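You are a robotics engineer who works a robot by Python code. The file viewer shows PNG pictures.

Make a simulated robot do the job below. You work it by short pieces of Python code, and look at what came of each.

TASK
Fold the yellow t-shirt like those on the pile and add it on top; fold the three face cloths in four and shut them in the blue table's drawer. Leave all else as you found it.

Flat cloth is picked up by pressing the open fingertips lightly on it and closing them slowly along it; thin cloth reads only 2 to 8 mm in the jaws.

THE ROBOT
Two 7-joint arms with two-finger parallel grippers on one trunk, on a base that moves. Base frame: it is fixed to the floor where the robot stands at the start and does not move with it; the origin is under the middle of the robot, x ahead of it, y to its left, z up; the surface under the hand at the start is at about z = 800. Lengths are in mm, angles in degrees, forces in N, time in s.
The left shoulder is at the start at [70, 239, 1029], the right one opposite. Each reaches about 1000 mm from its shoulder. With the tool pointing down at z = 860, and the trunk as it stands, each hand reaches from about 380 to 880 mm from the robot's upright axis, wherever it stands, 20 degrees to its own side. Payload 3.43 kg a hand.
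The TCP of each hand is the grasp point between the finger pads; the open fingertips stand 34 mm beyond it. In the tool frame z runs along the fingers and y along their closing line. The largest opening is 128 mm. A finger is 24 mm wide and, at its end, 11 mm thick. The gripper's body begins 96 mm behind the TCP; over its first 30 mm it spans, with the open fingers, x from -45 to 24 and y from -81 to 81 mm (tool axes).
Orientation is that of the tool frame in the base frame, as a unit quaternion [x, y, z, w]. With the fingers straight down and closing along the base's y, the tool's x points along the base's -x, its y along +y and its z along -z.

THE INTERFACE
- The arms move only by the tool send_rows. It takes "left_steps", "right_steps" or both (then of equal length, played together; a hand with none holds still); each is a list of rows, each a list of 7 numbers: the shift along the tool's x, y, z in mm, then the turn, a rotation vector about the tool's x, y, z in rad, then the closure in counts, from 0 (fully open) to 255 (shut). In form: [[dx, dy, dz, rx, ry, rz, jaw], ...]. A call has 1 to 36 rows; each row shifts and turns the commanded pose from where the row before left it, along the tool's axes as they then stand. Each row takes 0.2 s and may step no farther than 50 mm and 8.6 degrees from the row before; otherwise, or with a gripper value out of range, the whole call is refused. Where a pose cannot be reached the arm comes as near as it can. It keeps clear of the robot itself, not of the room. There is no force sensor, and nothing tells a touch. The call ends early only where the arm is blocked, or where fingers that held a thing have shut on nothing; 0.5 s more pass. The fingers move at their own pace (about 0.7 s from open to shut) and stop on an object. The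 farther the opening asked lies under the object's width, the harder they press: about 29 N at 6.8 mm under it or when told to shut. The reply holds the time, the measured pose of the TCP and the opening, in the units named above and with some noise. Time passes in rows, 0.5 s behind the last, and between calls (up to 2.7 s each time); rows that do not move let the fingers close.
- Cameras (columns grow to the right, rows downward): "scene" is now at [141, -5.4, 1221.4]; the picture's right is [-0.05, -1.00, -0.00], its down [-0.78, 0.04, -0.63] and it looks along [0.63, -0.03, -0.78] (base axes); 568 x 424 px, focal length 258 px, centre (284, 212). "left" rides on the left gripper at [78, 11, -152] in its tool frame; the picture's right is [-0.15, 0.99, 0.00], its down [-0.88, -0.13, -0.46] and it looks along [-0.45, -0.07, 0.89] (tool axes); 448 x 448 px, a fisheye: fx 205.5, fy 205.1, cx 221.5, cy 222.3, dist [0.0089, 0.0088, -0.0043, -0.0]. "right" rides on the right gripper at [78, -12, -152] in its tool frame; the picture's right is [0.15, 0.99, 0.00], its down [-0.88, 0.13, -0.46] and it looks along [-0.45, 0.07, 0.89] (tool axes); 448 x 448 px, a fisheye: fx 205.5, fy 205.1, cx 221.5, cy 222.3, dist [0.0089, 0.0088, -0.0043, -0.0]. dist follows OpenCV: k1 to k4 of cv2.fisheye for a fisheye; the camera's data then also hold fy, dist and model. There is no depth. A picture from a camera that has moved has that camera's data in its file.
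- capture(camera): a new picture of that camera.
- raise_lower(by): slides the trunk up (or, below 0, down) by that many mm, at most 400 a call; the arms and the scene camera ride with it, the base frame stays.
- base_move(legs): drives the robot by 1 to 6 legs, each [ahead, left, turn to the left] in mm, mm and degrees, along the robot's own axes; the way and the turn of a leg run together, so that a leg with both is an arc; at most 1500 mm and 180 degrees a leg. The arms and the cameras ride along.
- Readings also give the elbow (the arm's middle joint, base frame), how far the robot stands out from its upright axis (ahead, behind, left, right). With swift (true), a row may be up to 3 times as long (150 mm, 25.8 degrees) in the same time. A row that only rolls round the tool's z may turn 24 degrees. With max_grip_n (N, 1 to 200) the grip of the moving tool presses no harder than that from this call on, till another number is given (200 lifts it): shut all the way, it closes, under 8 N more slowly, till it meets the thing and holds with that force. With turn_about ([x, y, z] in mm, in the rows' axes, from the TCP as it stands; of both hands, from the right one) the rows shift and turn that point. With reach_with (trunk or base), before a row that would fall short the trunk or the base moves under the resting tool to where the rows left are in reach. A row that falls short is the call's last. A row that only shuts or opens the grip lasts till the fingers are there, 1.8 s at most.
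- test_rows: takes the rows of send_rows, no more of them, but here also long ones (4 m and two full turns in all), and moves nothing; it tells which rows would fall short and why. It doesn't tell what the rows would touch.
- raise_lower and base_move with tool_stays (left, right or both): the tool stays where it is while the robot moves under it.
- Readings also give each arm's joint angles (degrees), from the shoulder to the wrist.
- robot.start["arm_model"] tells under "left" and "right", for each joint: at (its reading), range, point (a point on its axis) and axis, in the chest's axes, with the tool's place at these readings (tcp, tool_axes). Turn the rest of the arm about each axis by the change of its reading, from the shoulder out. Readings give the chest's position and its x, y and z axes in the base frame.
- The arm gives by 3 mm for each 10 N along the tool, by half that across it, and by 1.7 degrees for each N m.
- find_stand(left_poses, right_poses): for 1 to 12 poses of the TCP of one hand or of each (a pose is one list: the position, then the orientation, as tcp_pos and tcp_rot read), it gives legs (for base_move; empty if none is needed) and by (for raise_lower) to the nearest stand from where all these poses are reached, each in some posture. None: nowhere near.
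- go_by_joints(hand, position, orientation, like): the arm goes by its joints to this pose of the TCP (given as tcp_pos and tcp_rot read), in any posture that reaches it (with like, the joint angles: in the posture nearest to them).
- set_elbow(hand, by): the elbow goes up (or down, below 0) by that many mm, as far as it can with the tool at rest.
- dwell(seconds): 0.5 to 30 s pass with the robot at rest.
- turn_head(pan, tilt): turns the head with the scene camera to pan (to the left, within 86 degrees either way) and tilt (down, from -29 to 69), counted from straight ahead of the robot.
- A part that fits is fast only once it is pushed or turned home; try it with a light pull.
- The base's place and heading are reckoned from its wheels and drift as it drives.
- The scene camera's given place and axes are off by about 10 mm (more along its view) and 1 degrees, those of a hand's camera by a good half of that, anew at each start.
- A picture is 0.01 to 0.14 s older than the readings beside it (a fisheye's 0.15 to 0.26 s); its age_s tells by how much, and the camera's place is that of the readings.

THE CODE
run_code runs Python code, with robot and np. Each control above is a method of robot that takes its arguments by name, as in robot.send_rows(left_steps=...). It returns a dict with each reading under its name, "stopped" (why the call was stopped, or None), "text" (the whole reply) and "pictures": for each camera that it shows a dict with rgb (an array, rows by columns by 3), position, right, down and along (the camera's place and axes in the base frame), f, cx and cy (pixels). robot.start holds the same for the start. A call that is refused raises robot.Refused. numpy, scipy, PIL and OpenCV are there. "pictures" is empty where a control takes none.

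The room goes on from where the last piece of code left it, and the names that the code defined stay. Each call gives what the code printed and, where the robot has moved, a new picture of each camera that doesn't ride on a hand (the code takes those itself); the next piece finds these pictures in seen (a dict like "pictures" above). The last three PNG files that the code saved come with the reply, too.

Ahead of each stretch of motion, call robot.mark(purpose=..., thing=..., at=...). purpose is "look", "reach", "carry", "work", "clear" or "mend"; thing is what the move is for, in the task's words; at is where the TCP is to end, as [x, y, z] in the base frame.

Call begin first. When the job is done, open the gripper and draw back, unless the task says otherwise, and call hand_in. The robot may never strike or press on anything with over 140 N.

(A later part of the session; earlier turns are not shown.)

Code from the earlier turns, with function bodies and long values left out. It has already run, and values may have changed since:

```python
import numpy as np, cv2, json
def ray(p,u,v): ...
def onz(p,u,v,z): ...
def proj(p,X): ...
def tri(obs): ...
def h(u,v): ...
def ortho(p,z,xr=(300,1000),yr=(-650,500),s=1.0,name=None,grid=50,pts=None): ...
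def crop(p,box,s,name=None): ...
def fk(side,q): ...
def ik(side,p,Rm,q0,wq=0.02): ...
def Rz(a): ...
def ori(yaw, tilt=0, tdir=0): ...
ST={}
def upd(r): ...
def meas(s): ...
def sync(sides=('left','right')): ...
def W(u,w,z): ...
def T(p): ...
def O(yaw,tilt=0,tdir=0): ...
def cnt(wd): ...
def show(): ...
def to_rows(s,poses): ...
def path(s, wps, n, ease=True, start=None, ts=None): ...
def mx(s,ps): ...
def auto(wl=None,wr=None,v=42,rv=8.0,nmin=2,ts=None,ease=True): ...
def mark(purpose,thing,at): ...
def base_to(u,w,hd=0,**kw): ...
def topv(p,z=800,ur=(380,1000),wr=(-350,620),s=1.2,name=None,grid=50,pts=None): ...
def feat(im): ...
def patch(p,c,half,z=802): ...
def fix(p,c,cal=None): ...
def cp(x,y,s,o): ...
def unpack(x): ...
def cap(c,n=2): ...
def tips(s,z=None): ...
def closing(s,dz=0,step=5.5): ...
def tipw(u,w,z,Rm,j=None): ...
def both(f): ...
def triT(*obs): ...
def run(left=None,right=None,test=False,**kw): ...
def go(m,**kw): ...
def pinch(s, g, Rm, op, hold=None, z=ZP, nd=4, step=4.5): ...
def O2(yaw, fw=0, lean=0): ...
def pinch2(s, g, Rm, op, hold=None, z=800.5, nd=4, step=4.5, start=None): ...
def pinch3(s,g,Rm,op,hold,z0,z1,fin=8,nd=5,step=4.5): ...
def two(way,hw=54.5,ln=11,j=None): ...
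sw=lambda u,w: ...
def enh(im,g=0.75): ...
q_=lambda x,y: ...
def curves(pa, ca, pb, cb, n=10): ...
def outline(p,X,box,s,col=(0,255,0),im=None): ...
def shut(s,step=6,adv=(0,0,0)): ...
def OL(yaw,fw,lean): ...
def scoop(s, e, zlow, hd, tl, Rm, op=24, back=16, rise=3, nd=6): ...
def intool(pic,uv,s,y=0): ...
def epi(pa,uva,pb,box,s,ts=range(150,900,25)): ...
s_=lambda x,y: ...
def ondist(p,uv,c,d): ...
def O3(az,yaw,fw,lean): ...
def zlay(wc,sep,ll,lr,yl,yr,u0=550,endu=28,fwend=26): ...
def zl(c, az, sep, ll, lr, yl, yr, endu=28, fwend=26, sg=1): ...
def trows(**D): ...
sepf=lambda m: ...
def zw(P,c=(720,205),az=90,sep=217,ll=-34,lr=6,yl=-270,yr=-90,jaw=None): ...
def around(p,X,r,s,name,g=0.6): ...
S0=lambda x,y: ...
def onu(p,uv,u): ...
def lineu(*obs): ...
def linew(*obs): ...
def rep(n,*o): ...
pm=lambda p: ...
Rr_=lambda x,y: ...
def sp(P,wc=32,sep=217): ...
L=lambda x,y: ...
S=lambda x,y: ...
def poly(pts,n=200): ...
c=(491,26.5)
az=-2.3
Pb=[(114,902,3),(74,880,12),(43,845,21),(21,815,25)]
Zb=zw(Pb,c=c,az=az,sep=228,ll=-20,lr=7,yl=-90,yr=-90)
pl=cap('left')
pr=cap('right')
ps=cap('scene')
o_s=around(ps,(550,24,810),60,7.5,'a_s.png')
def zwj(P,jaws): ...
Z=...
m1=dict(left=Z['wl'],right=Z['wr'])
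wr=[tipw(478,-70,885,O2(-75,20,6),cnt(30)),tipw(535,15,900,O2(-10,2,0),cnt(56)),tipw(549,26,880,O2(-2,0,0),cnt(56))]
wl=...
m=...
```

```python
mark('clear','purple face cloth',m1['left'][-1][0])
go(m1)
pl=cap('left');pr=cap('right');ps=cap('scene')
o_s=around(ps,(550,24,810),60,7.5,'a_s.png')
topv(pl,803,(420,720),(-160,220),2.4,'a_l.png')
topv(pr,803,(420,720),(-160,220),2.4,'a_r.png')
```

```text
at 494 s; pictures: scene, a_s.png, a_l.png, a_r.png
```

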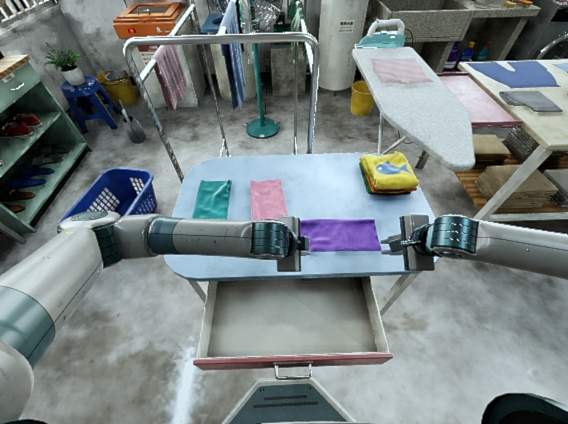

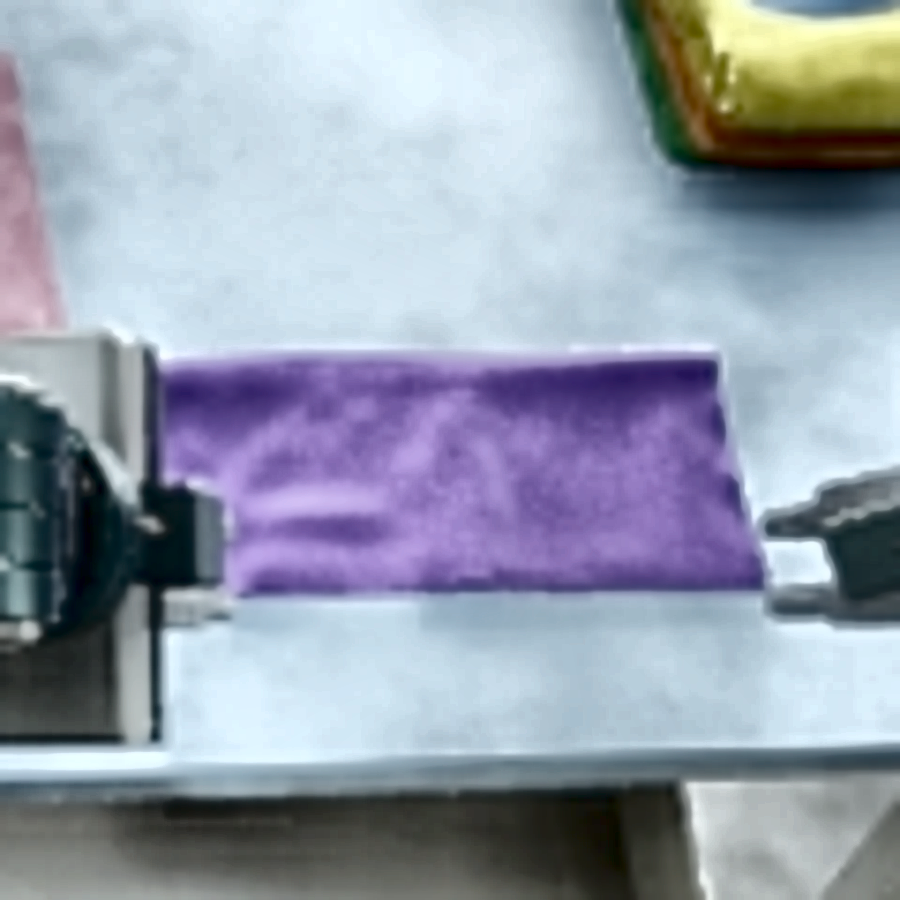

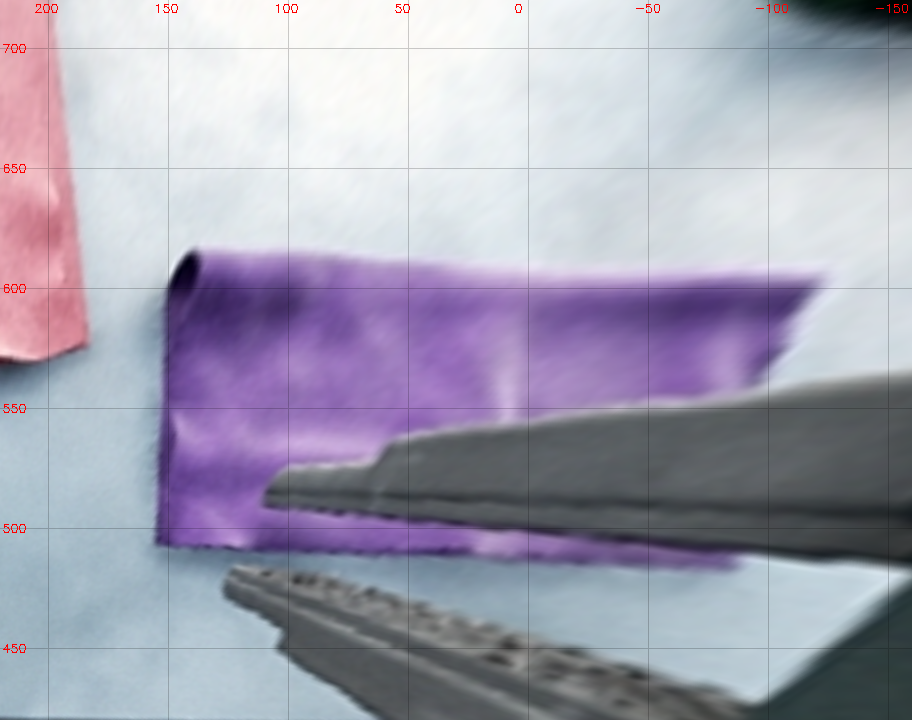

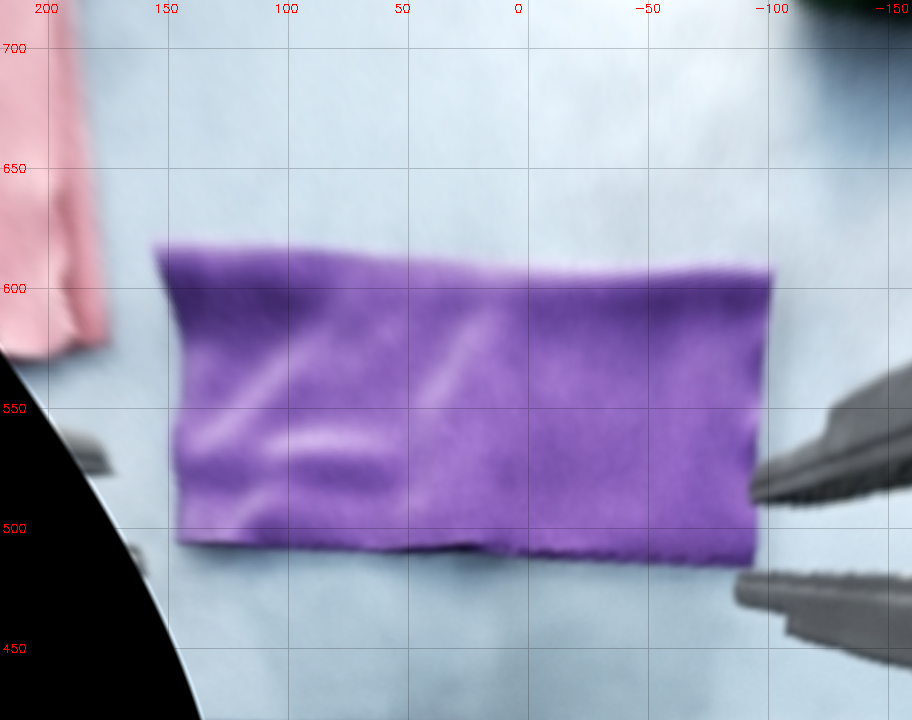

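```python
Rp0=O2(-2.3,0,0)
wr=[tipw(480,-70,878,O2(-72,20,6),cnt(30)),tipw(535,12,885,O2(-14,3,0),cnt(56)),tipw(548,27,850,Rp0,cnt(56))]
wl=[tipw(490,165,890,O2(-90,22,-16),cnt(30)),tipw(590,300,945,O2(-86,10,-4),cnt(56)),tipw(640,330,950,O2(-85,5,0),cnt(56))]
m=auto(wl=wl,wr=wr,v=32); print(len(m['left']),trows(**m))
def comb(u,w0,s,wend,yaw=0,fw=3):
    # s=+1: over the right wall moving left; w0 = wall's inner face
    return [tipw(u,w0-s*62,800,O2(yaw,fw,0)),tipw(u,w0-s*8,786,O2(yaw,fw,-s*12)),tipw(u,w0+s*40,770,O2(yaw,fw,-s*24)),tipw(u,w0+s*76,738,O2(yaw,fw,-s*32)),tipw(u,w0+s*102,709,O2(yaw,fw,-s*36)),tipw(u,wend,697,O2(yaw,fw,-s*38))]
pre=[tipw(548,27,801.5,Rp0),tipw(548,27,935,Rp0),tipw(400,-70,935,O2(0,2,0)),tipw(312,-115,880,O2(0,3,0))]
allp=m['right']+path('right',pre+comb(307,-47,1,105),40,start=m['right'][-1])
print(trows(right=allp))
```

```text
15 OK
right hand would fall short: row 36 (row 36: the arm would meet the other arm; short by 18.0 mm and 1.0 degrees; the last pose is in reach with the trunk moved by 50.0 mm; with reach_with the robot looks for a place from which the
at 494 s; pictures: scene
```

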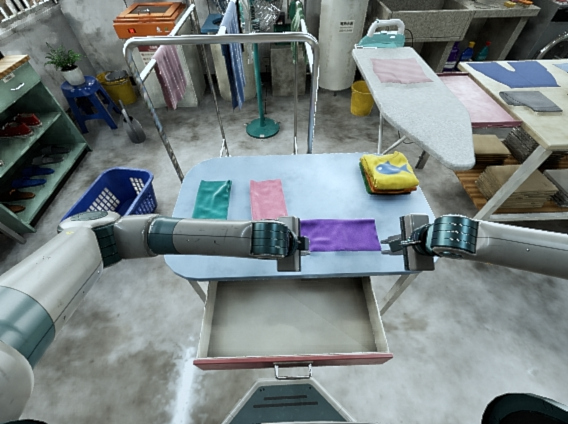

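```python
print(trows(left=m['left'],right=allp))
# pink and teal by the left hand
for nm,(cu,cw,yaw) in dict(pink=(691,253,-84.5),teal=(697,455,-90)).items():
    Rq=O2(yaw,0,0)
    pre2=[tipw(cu,cw,860,Rq),tipw(cu,cw,800.5,Rq),tipw(cu,cw,935,Rq),tipw(480,470,935,O2(-35,3,0)),tipw(312,500,880,O2(0,3,0))]
    pth=m['left']+path('left',pre2+comb(307,434,-1,283 if nm=='teal' else 130),50,start=m['left'][-1])
    rr=m['right']+path('right',[tipw(450,-200,950,O2(-20,10,0))],10,start=m['right'][-1])
    print(nm,trows(left=pth,right=rr))
```

```text
OK
pink left hand would fall short: row 36 (row 36: the arm would meet the robot's body; short by 25.0 mm and 0.0 degrees; the last pose is in reach with the trunk moved by -100.0 mm; with reach_with the robot looks for a place from which
teal OK
at 494 s; pictures: scene
```

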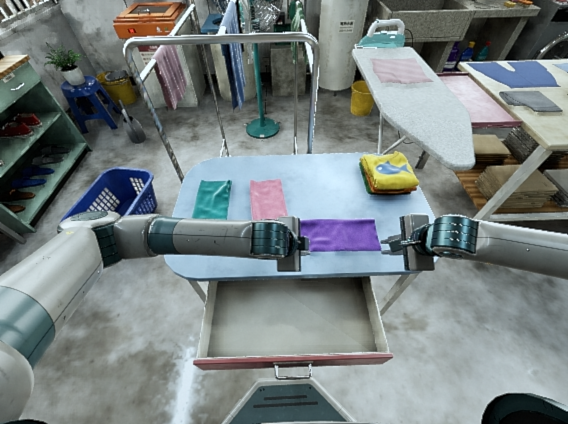

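```python
cu,cw,yaw=691,253,-84.5; Rq=O2(yaw,0,0)
pre2=[tipw(cu,cw,860,Rq),tipw(cu,cw,800.5,Rq),tipw(cu,cw,935,Rq),tipw(480,470,935,O2(-35,3,0)),tipw(312,500,880,O2(0,3,0))]
for u,wend,ln,fw in[(307,140,30,3),(307,140,24,3),(320,135,32,3),(330,135,34,0),(315,140,30,-5)]:
    cb=comb(u,434,-1,283,fw=fw)+[tipw(u,wend,697,O2(0,fw,ln)),tipw(u,wend-35,745,O2(0,fw,ln)),tipw(u+10,wend-20,830,O2(-10,fw,10))]
    pth=m['left']+path('left',pre2+cb,60,start=m['left'][-1])
    print(u,wend,ln,fw,trows(left=pth,right=rr)[:130])
```

```text
307 140 30 3 OK
307 140 24 3 OK
320 135 32 3 left hand would fall short: row 33 (row 33: the arm would meet the robot's body; short by 9.0 mm and 0.0 degrees; another posture 
330 135 34 0 left hand would fall short: row 32, 33 (row 32: the arm would meet the robot's body; short by 12.0 mm and 0.0 degrees; another pos
315 140 30 -5 OK
at 494 s; pictures: scene
```

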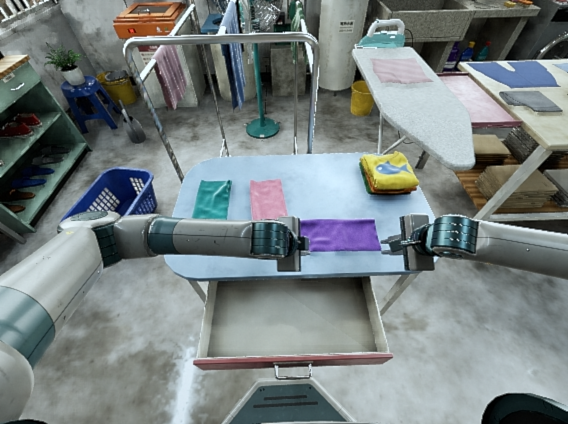

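```python
mark('reach','purple face cloth, middle of the strip',tipw(548,27,801.5,Rp0)[0])
wr=[tipw(480,-70,878,O2(-72,20,6),cnt(30)),tipw(535,12,880,O2(-14,3,0),cnt(56)),tipw(548,27,835,Rp0,cnt(56))]
m=auto(wl=wl,wr=wr,v=32); go(m)
pr=cap('right');ps=cap('scene')
topv(pr,803,(420,720),(-160,220),2.4,'a_r.png')
print(np.round(tips('right'),1),ST['right_width'])
```

```text
[[559.6   0.  835.9]
 [562.   56.2 835.8]
 [535.6   1.1 836. ]
 [538.1  57.2 835.9]] 56.2
at 498 s; pictures: scene, a_r.png
```

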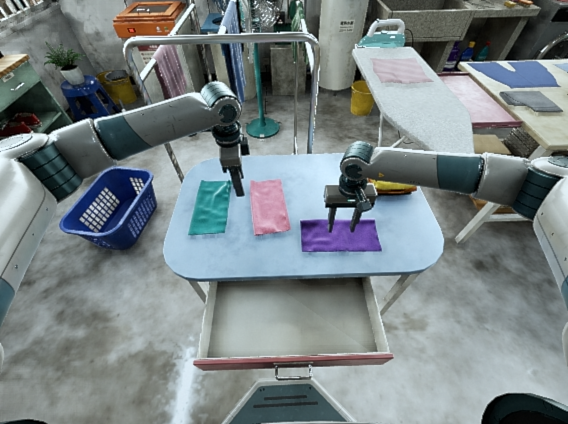

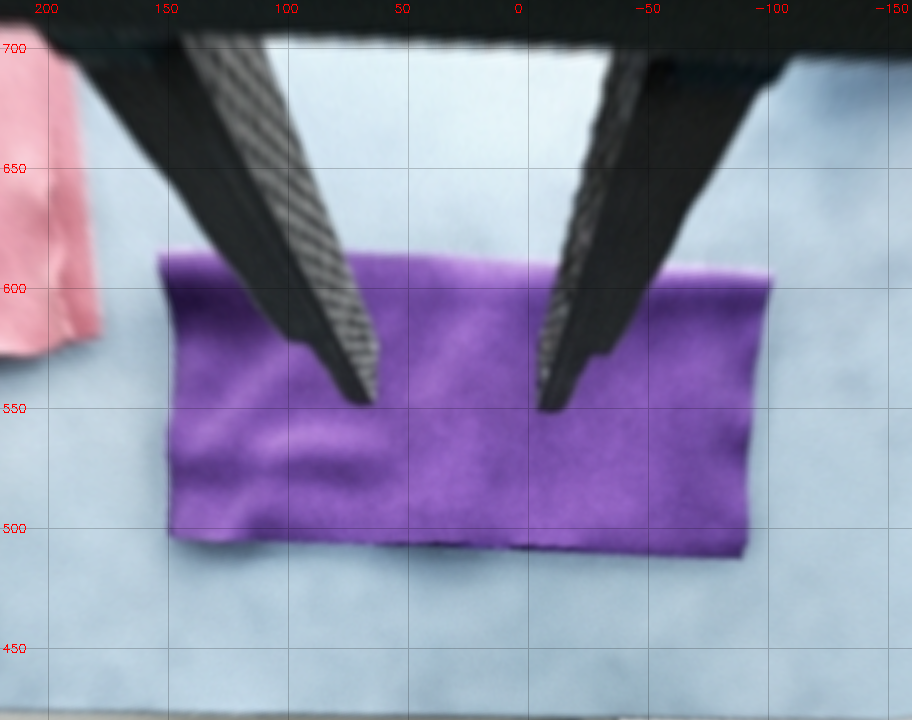

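```python
def midpinch(s,u,w,z,R,n=4):
    dn=path(s,[tipw(u,w,z,R,cnt(56))],n)
    p=dn[-1][0]
    cl=[(p,R,cnt(wd)) for wd in np.arange(56-4.6,13,-4.6)]+[(p,R,255),(p,R,255)]
    return dn+[dn[-1]]+cl
go(dict(right=midpinch('right',549,27,801,Rp0)))
print(ST['right_width'],np.round(np.mean(tips('right'),0),1))
pr=cap('right');ps=cap('scene');pl=cap('left')
around(pr,(549,27,805),130,3.6,'a_r.png'); around(ps,(549,27,805),55,8,'a_s.png')
```

```text
5.0 [549.5  27.6 802.6]
at 507 s; pictures: scene, a_r.png, a_s.png
```

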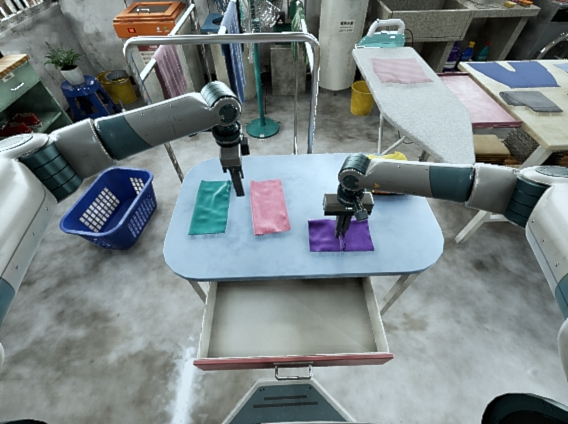

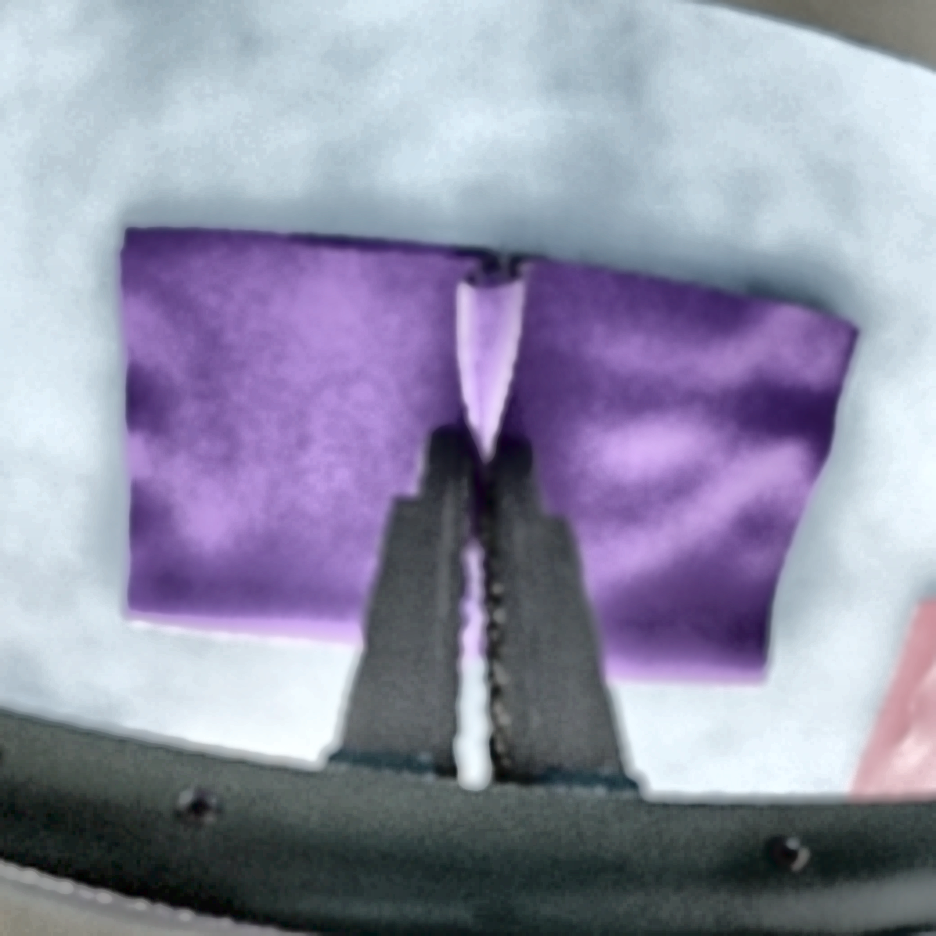

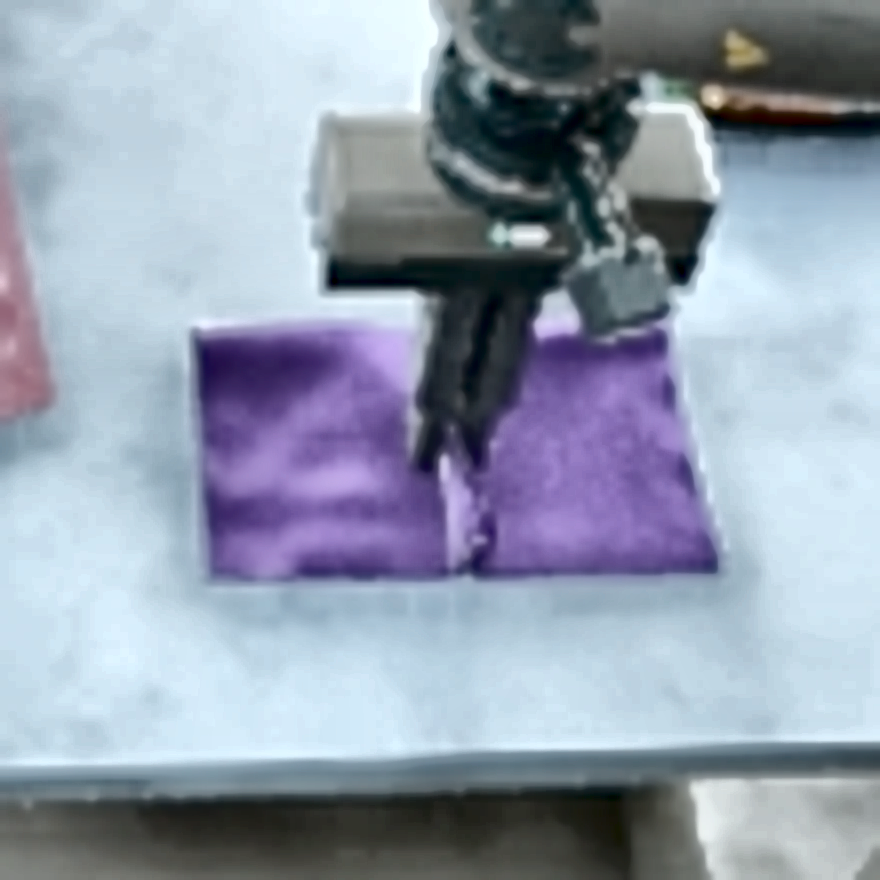

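```python
topv(pr,803,(420,720),(-160,220),2.4,'a_t.png')
mark('work','fold the purple face cloth in four',tipw(309,-118,830,O2(0,3,0))[0])
wr=[tipw(549,27,870,Rp0),tipw(540,20,925,Rp0),tipw(470,-30,940,O2(-1,1,0)),tipw(345,-108,925,O2(0,3,0)),tipw(311,-122,865,O2(0,3,0)),tipw(309,-120,825,O2(0,3,0))]
m=auto(wr=wr,v=26); print(len(m['right'])); go(m)
print(ST['right_width'])
pr=cap('right');ps=cap('scene');pl=cap('left')
o_r=around(pr,(309,-110,770),130,3.6,'a_r.png'); o_s=around(ps,(309,-100,770),55,8,'a_s.png')
```

```text
25
4.8
at 513 s; pictures: scene, a_t.png, a_r.png, a_s.png
```

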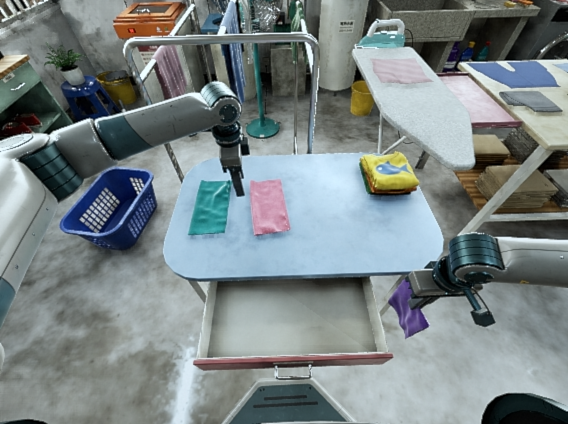

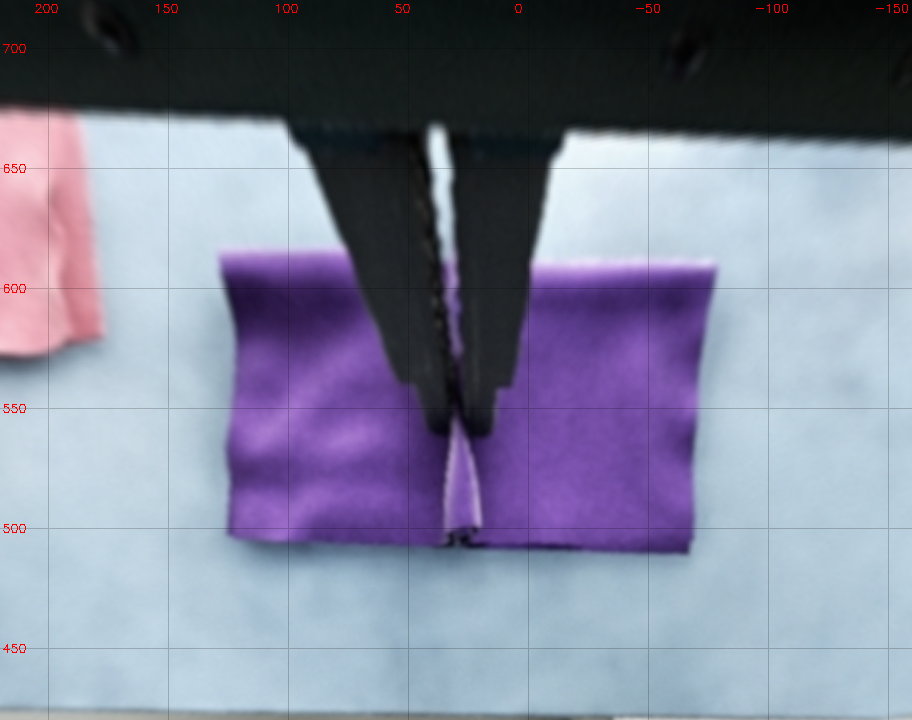

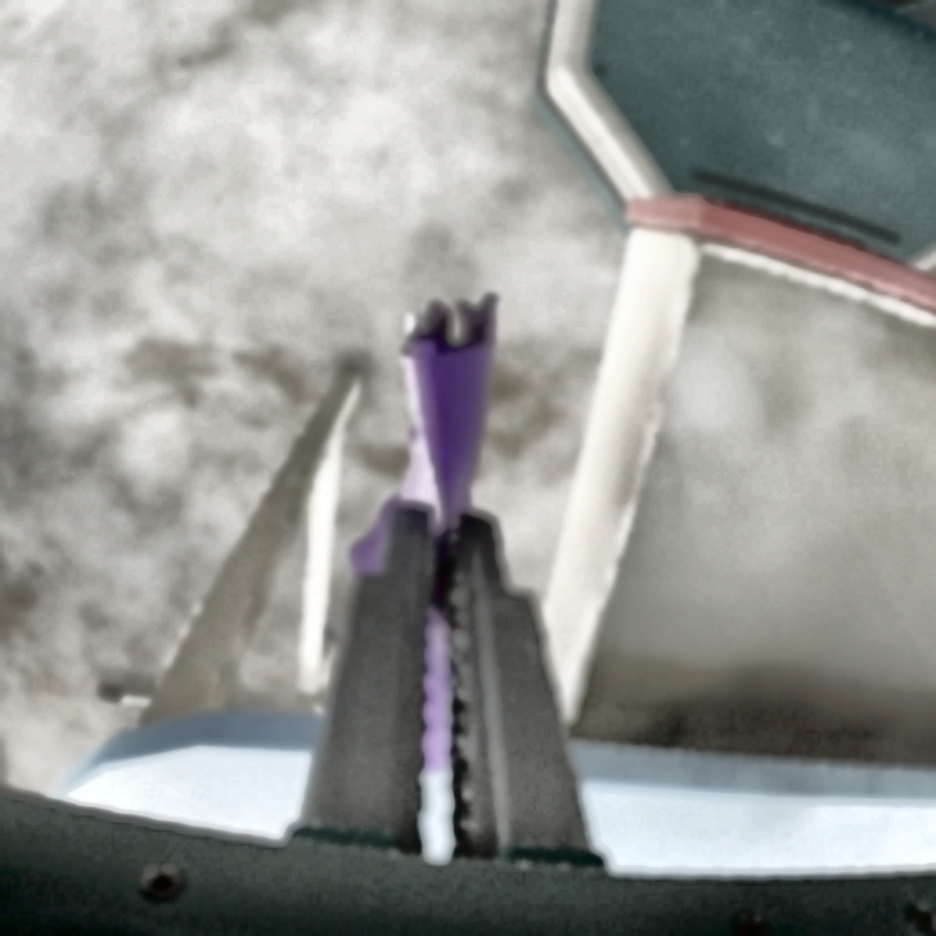

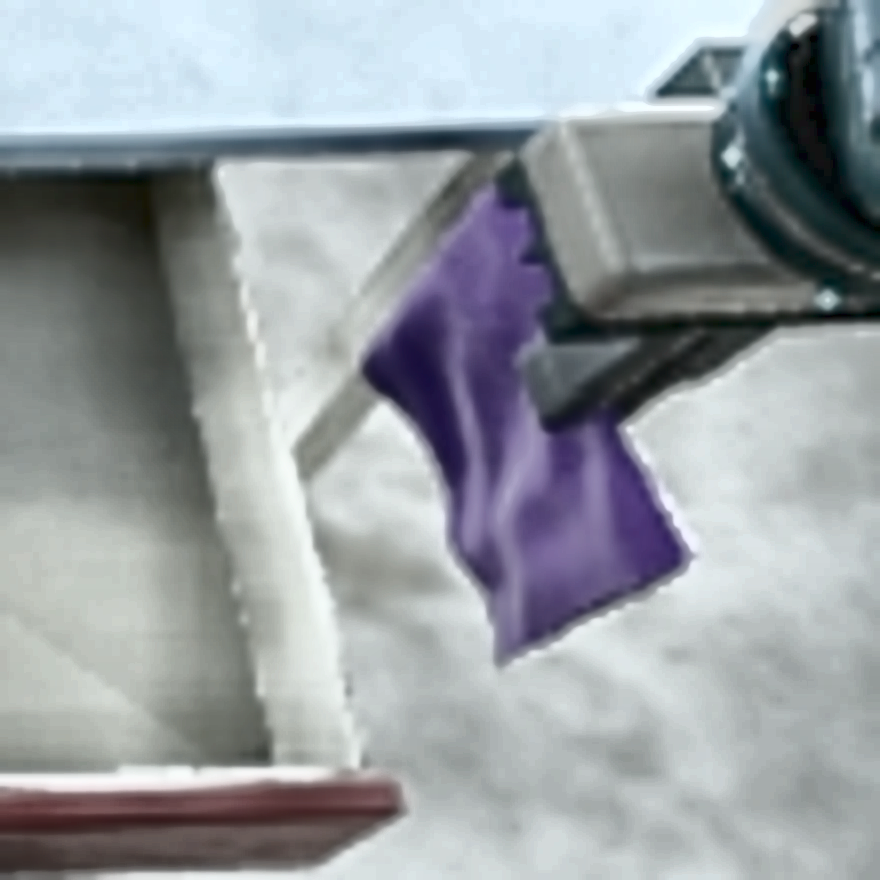

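```python
cb=comb(309,-47,1,84)
cb[0]=tipw(309,-105,798,O2(0,3,0))
m=auto(wr=cb,v=15); print(len(m['right']))
mark('carry','purple face cloth into the drawer',cb[-1][0])
go(m)
print(ST['right_width'],np.round(tips('right')))
pr=cap('right');ps=cap('scene')
o_r=around(pr,(309,40,690),120,4,'a_r.png'); o_s=around(ps,(309,40,690),50,9,'a_s.png')
topv(pr,684,(190,450),(-100,200),3,'a_t.png')
```

```text
23
4.6 [[321.  83. 701.]
 [321.  87. 698.]
 [297.  83. 700.]
 [297.  87. 697.]]
at 518 s; pictures: scene, a_r.png, a_s.png, a_t.png
```

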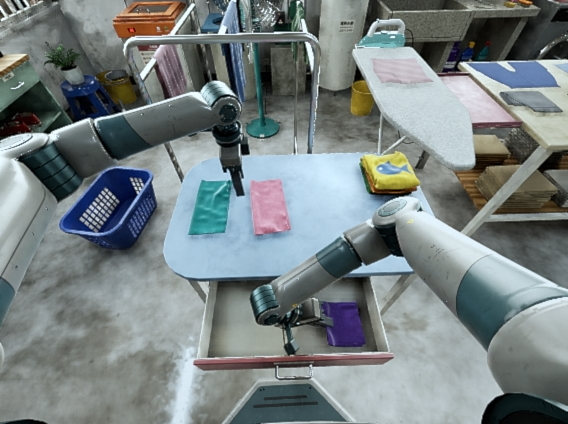

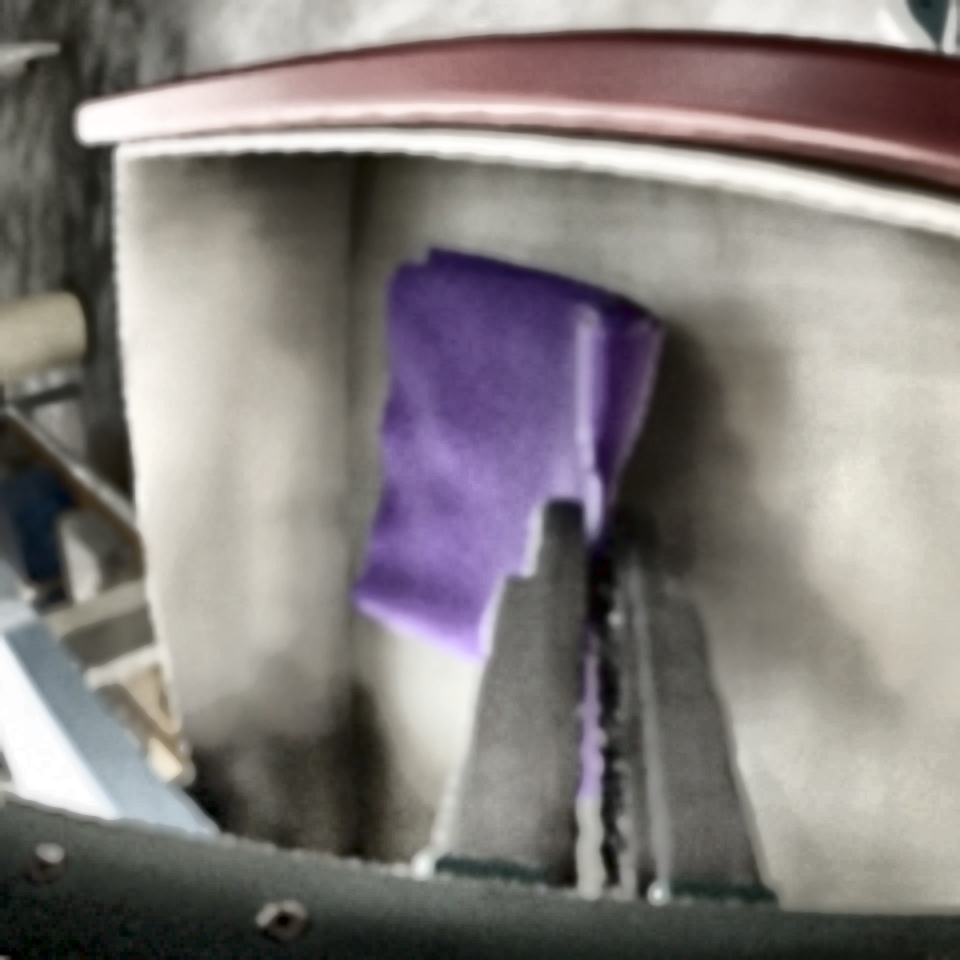

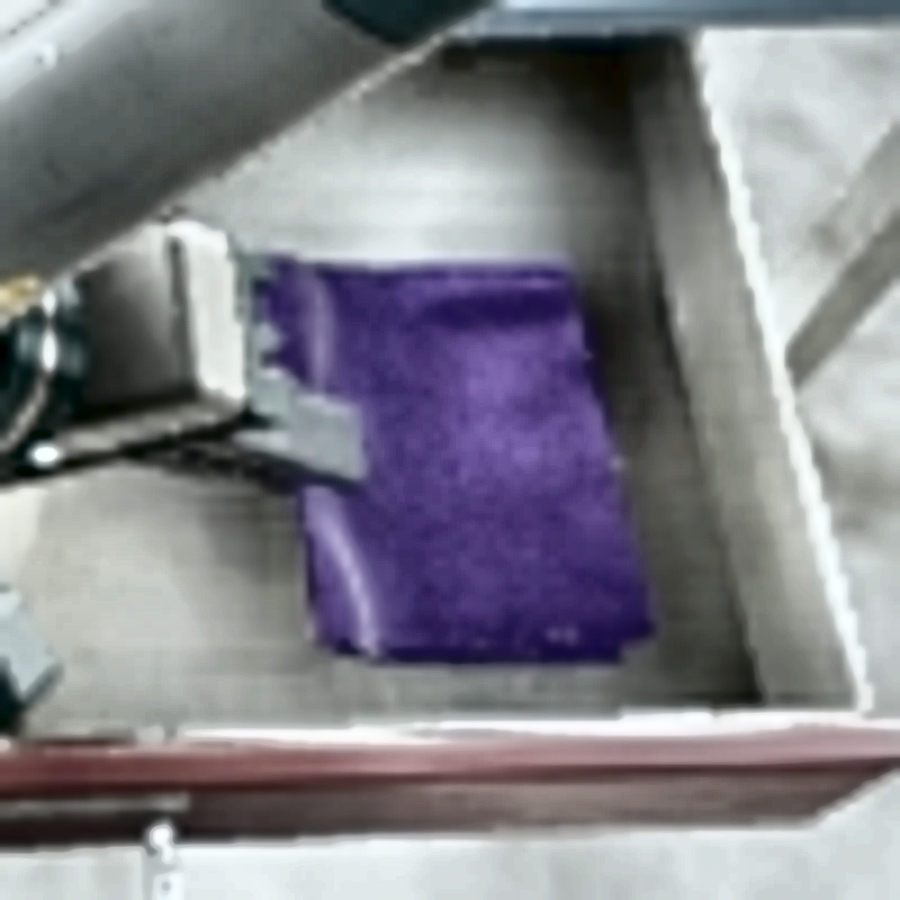

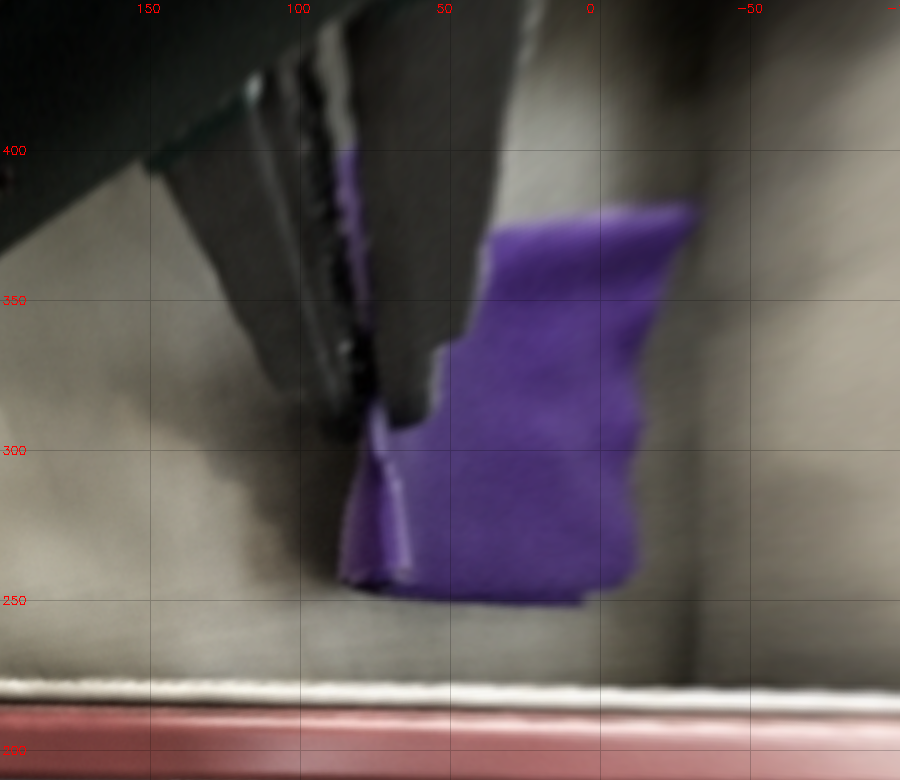

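```python
def release(u,w,s,l0=38,l1=47,fw=3,yaw=0,z=696):
    R1=O2(yaw,fw,-s*l1); zt=T(R1[:,2])
    return [tipw(u,w+s*2,z,O2(yaw,fw,-s*(l0+l1)/2),255),tipw(u,w+s*3,z-1,R1,255),tipw(u,w+s*4,z+1,R1,cnt(14)),tipw(u,w+s*7,z+3,R1,cnt(22)),tipw(u,w+s*15,z+6,R1,cnt(22)),tipw(u,w+s*27,z+12,R1,cnt(22)),tipw(u,w+s*40,z+24,R1,cnt(22))]
rl=release(309,84,1)
up=path('right',[tipw(312,135,770,O2(0,3,-38),cnt(22)),tipw(318,110,840,O2(0,5,-18),cnt(22))],7,start=rl[-1])
m=dict(right=rl+up); print(mx('right',m['right']),trows(**m))
mark('clear','purple face cloth',up[-1][0])
go(m)
pr=cap('right');ps=cap('scene')
o_r=around(pr,(309,40,690),70,6.5,'a_r.png'); o_s=around(ps,(309,40,690),50,9,'a_s.png')
topv(pr,684,(190,450),(-100,200),3,'a_t.png')
```

```text
(np.float64(29.093781035735223), np.float64(6.2052470365038)) OK
at 522 s; pictures: scene, a_r.png, a_s.png, a_t.png
```

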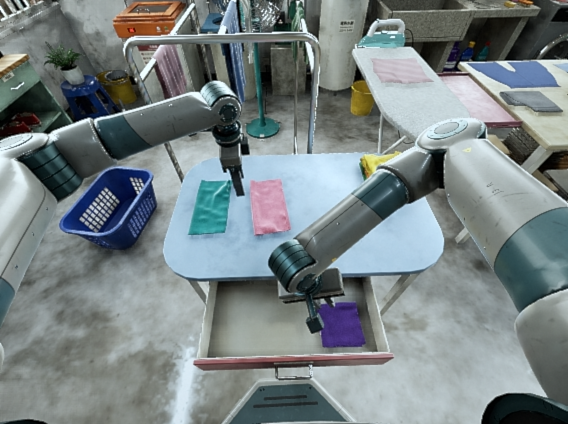

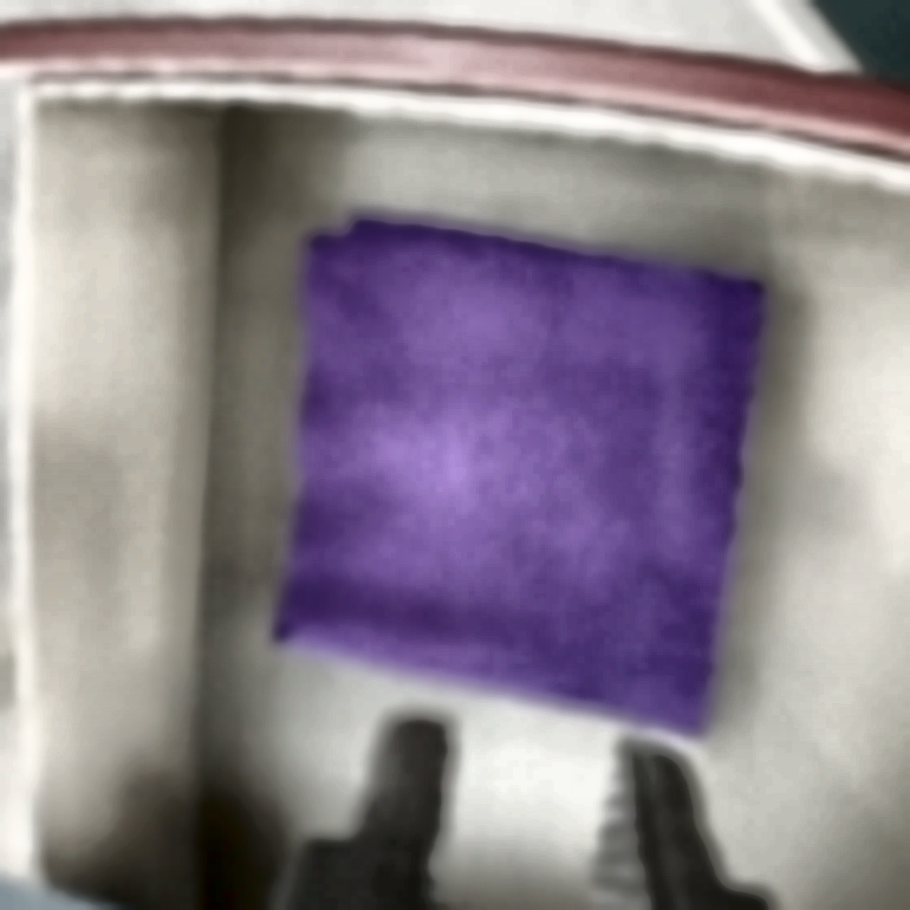

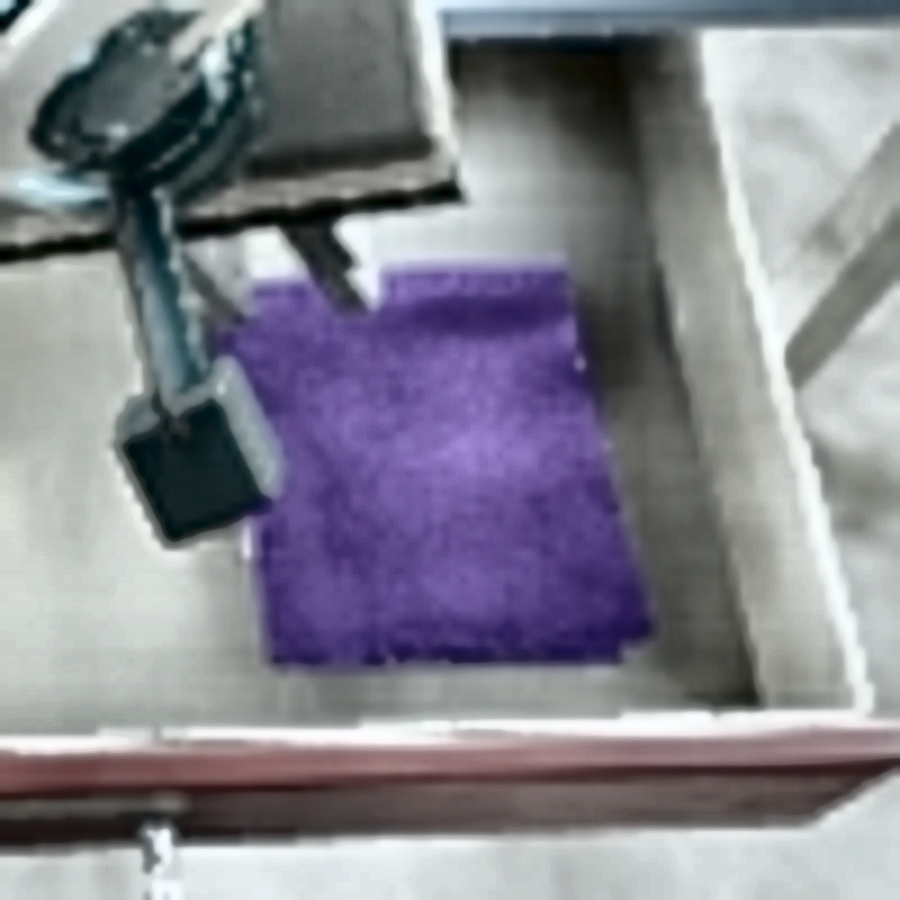

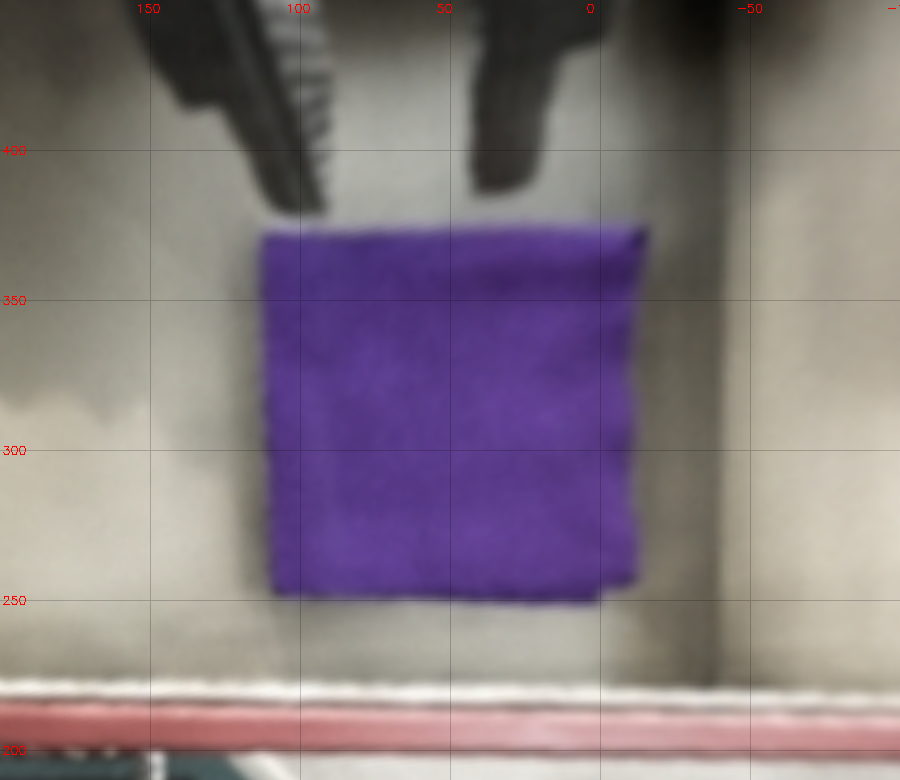

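```python
Rq=O2(-84.5,0,0)
wl=[tipw(688,268,890,Rq,cnt(56)),tipw(694,254,838,Rq,cnt(56))]
wr=[tipw(330,30,890,O2(-3,7,-6),cnt(22)),tipw(370,-170,930,O2(-15,10,0),cnt(22))]
m=auto(wl=wl,wr=wr,v=36); print(len(m['left']))
mark('reach','pink face cloth, middle of the strip',tipw(694,254,800.5,Rq)[0])
go(m)
pl=cap('left');ps=cap('scene')
topv(pl,803,(540,850),(140,370),3,'a_t.png'); topv(ps,803,(540,850),(140,540),2.4,'a_s.png')
print(np.round(tips('left'),1),ST['left_width'],ST['chest position'])
```

```text
12
right hand would fall short: row 5, 6 (row 5: joint 4 at its end (1 is at the shoulder); short by 7.0 mm and 1.0 degrees; another posture of the arm reaches the last pose; with reach_with the robot looks for a place from which the rows are in reach)
Traceback (most recent call last):
  File "code198", line 6, in <module>
    go(m)
    ~~^^^
  File "code18", line 24, in go
    if not run(**m,test=True): raise RuntimeError('not in reach')
                               ^^^^^^^^^^^^^^^^^^^^^^^^^^^^^^^^^^
RuntimeError: not in reach
at 522 s; pictures: scene
```

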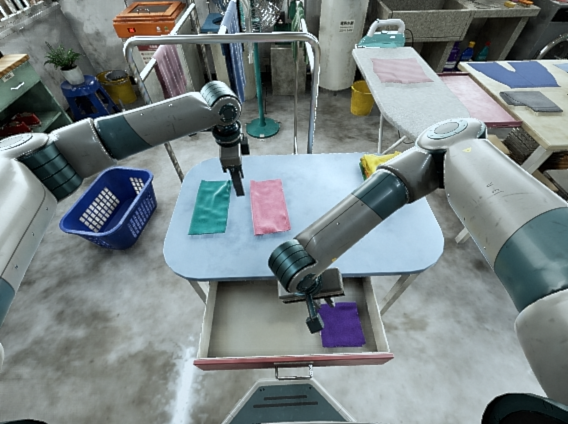

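```python
wr=[tipw(350,30,872,O2(-3,3,-6),cnt(22)),tipw(410,-150,900,O2(-15,5,0),cnt(22))]
m=auto(wl=wl,wr=wr,v=36); print(len(m['left']))
go(m)
pl=cap('left');ps=cap('scene')
topv(pl,803,(540,850),(140,370),3,'a_t.png'); topv(ps,803,(540,850),(140,540),2.4,'a_s.png')
print(np.round(tips('left'),1),ST['left_width'],ST['chest position'])
```

```text
11
[[667.8 238.8 837.8]
 [723.3 243.9 838.2]
 [665.5 262.7 837.8]
 [721.1 267.8 838.2]] 55.8 [46.7, 220.1, 1297.2]
at 525 s; pictures: scene, a_t.png, a_s.png
```

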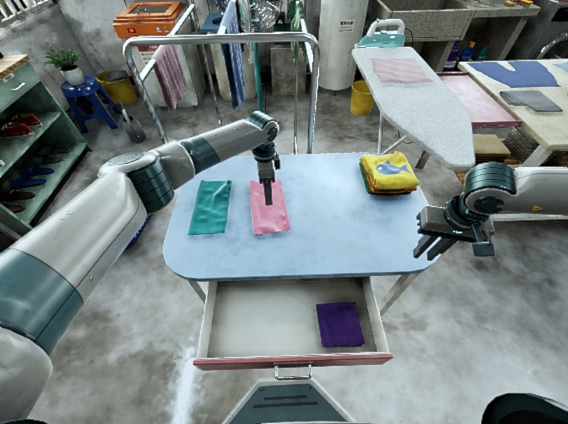

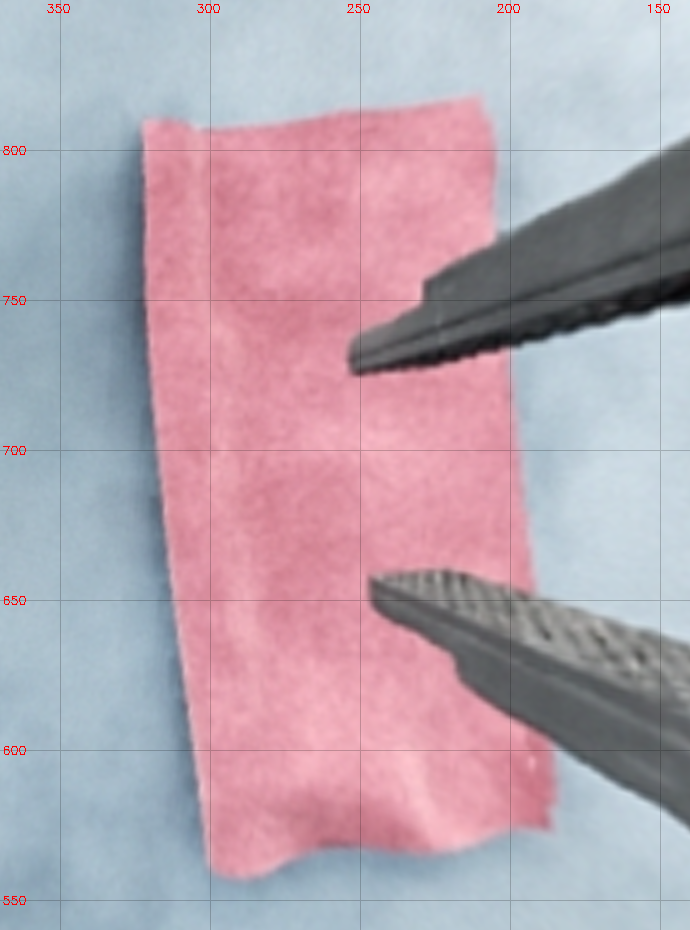

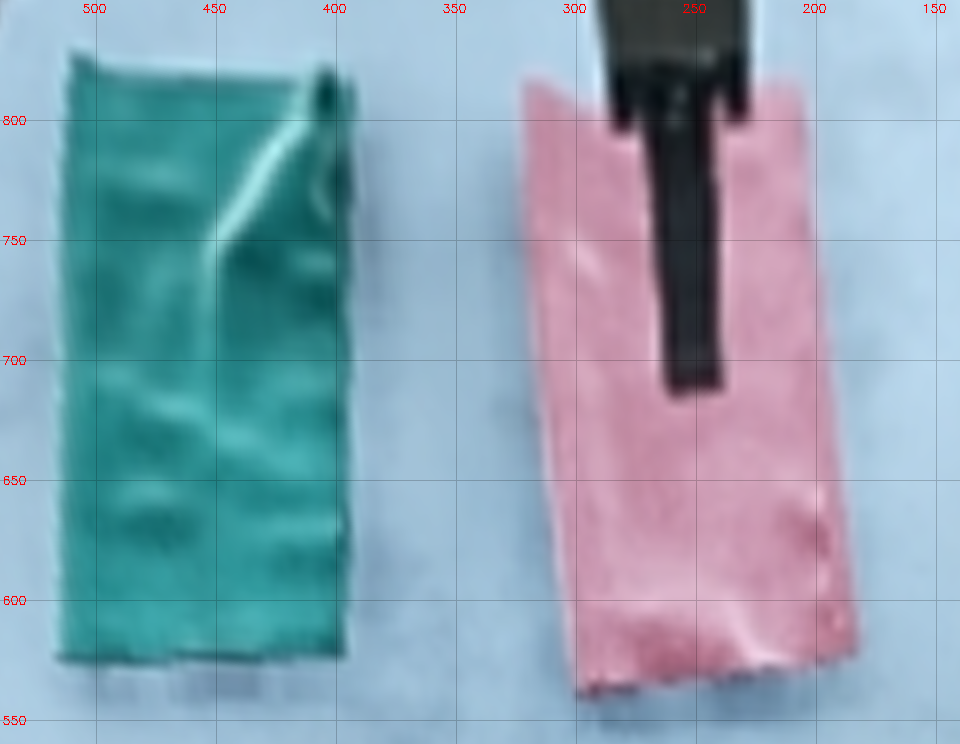

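```python
go(dict(left=midpinch('left',693,255,800.8,Rq)))
print(ST['left_width'],np.round(np.mean(tips('left'),0),1))
pl=cap('left');ps=cap('scene')
around(pl,(693,255,805),130,3.6,'a_l.png'); topv(pl,803,(540,850),(140,370),3,'a_t.png')
```

```text
7.8 [693.4 254.6 802.4]
at 530 s; pictures: scene, a_l.png, a_t.png
```

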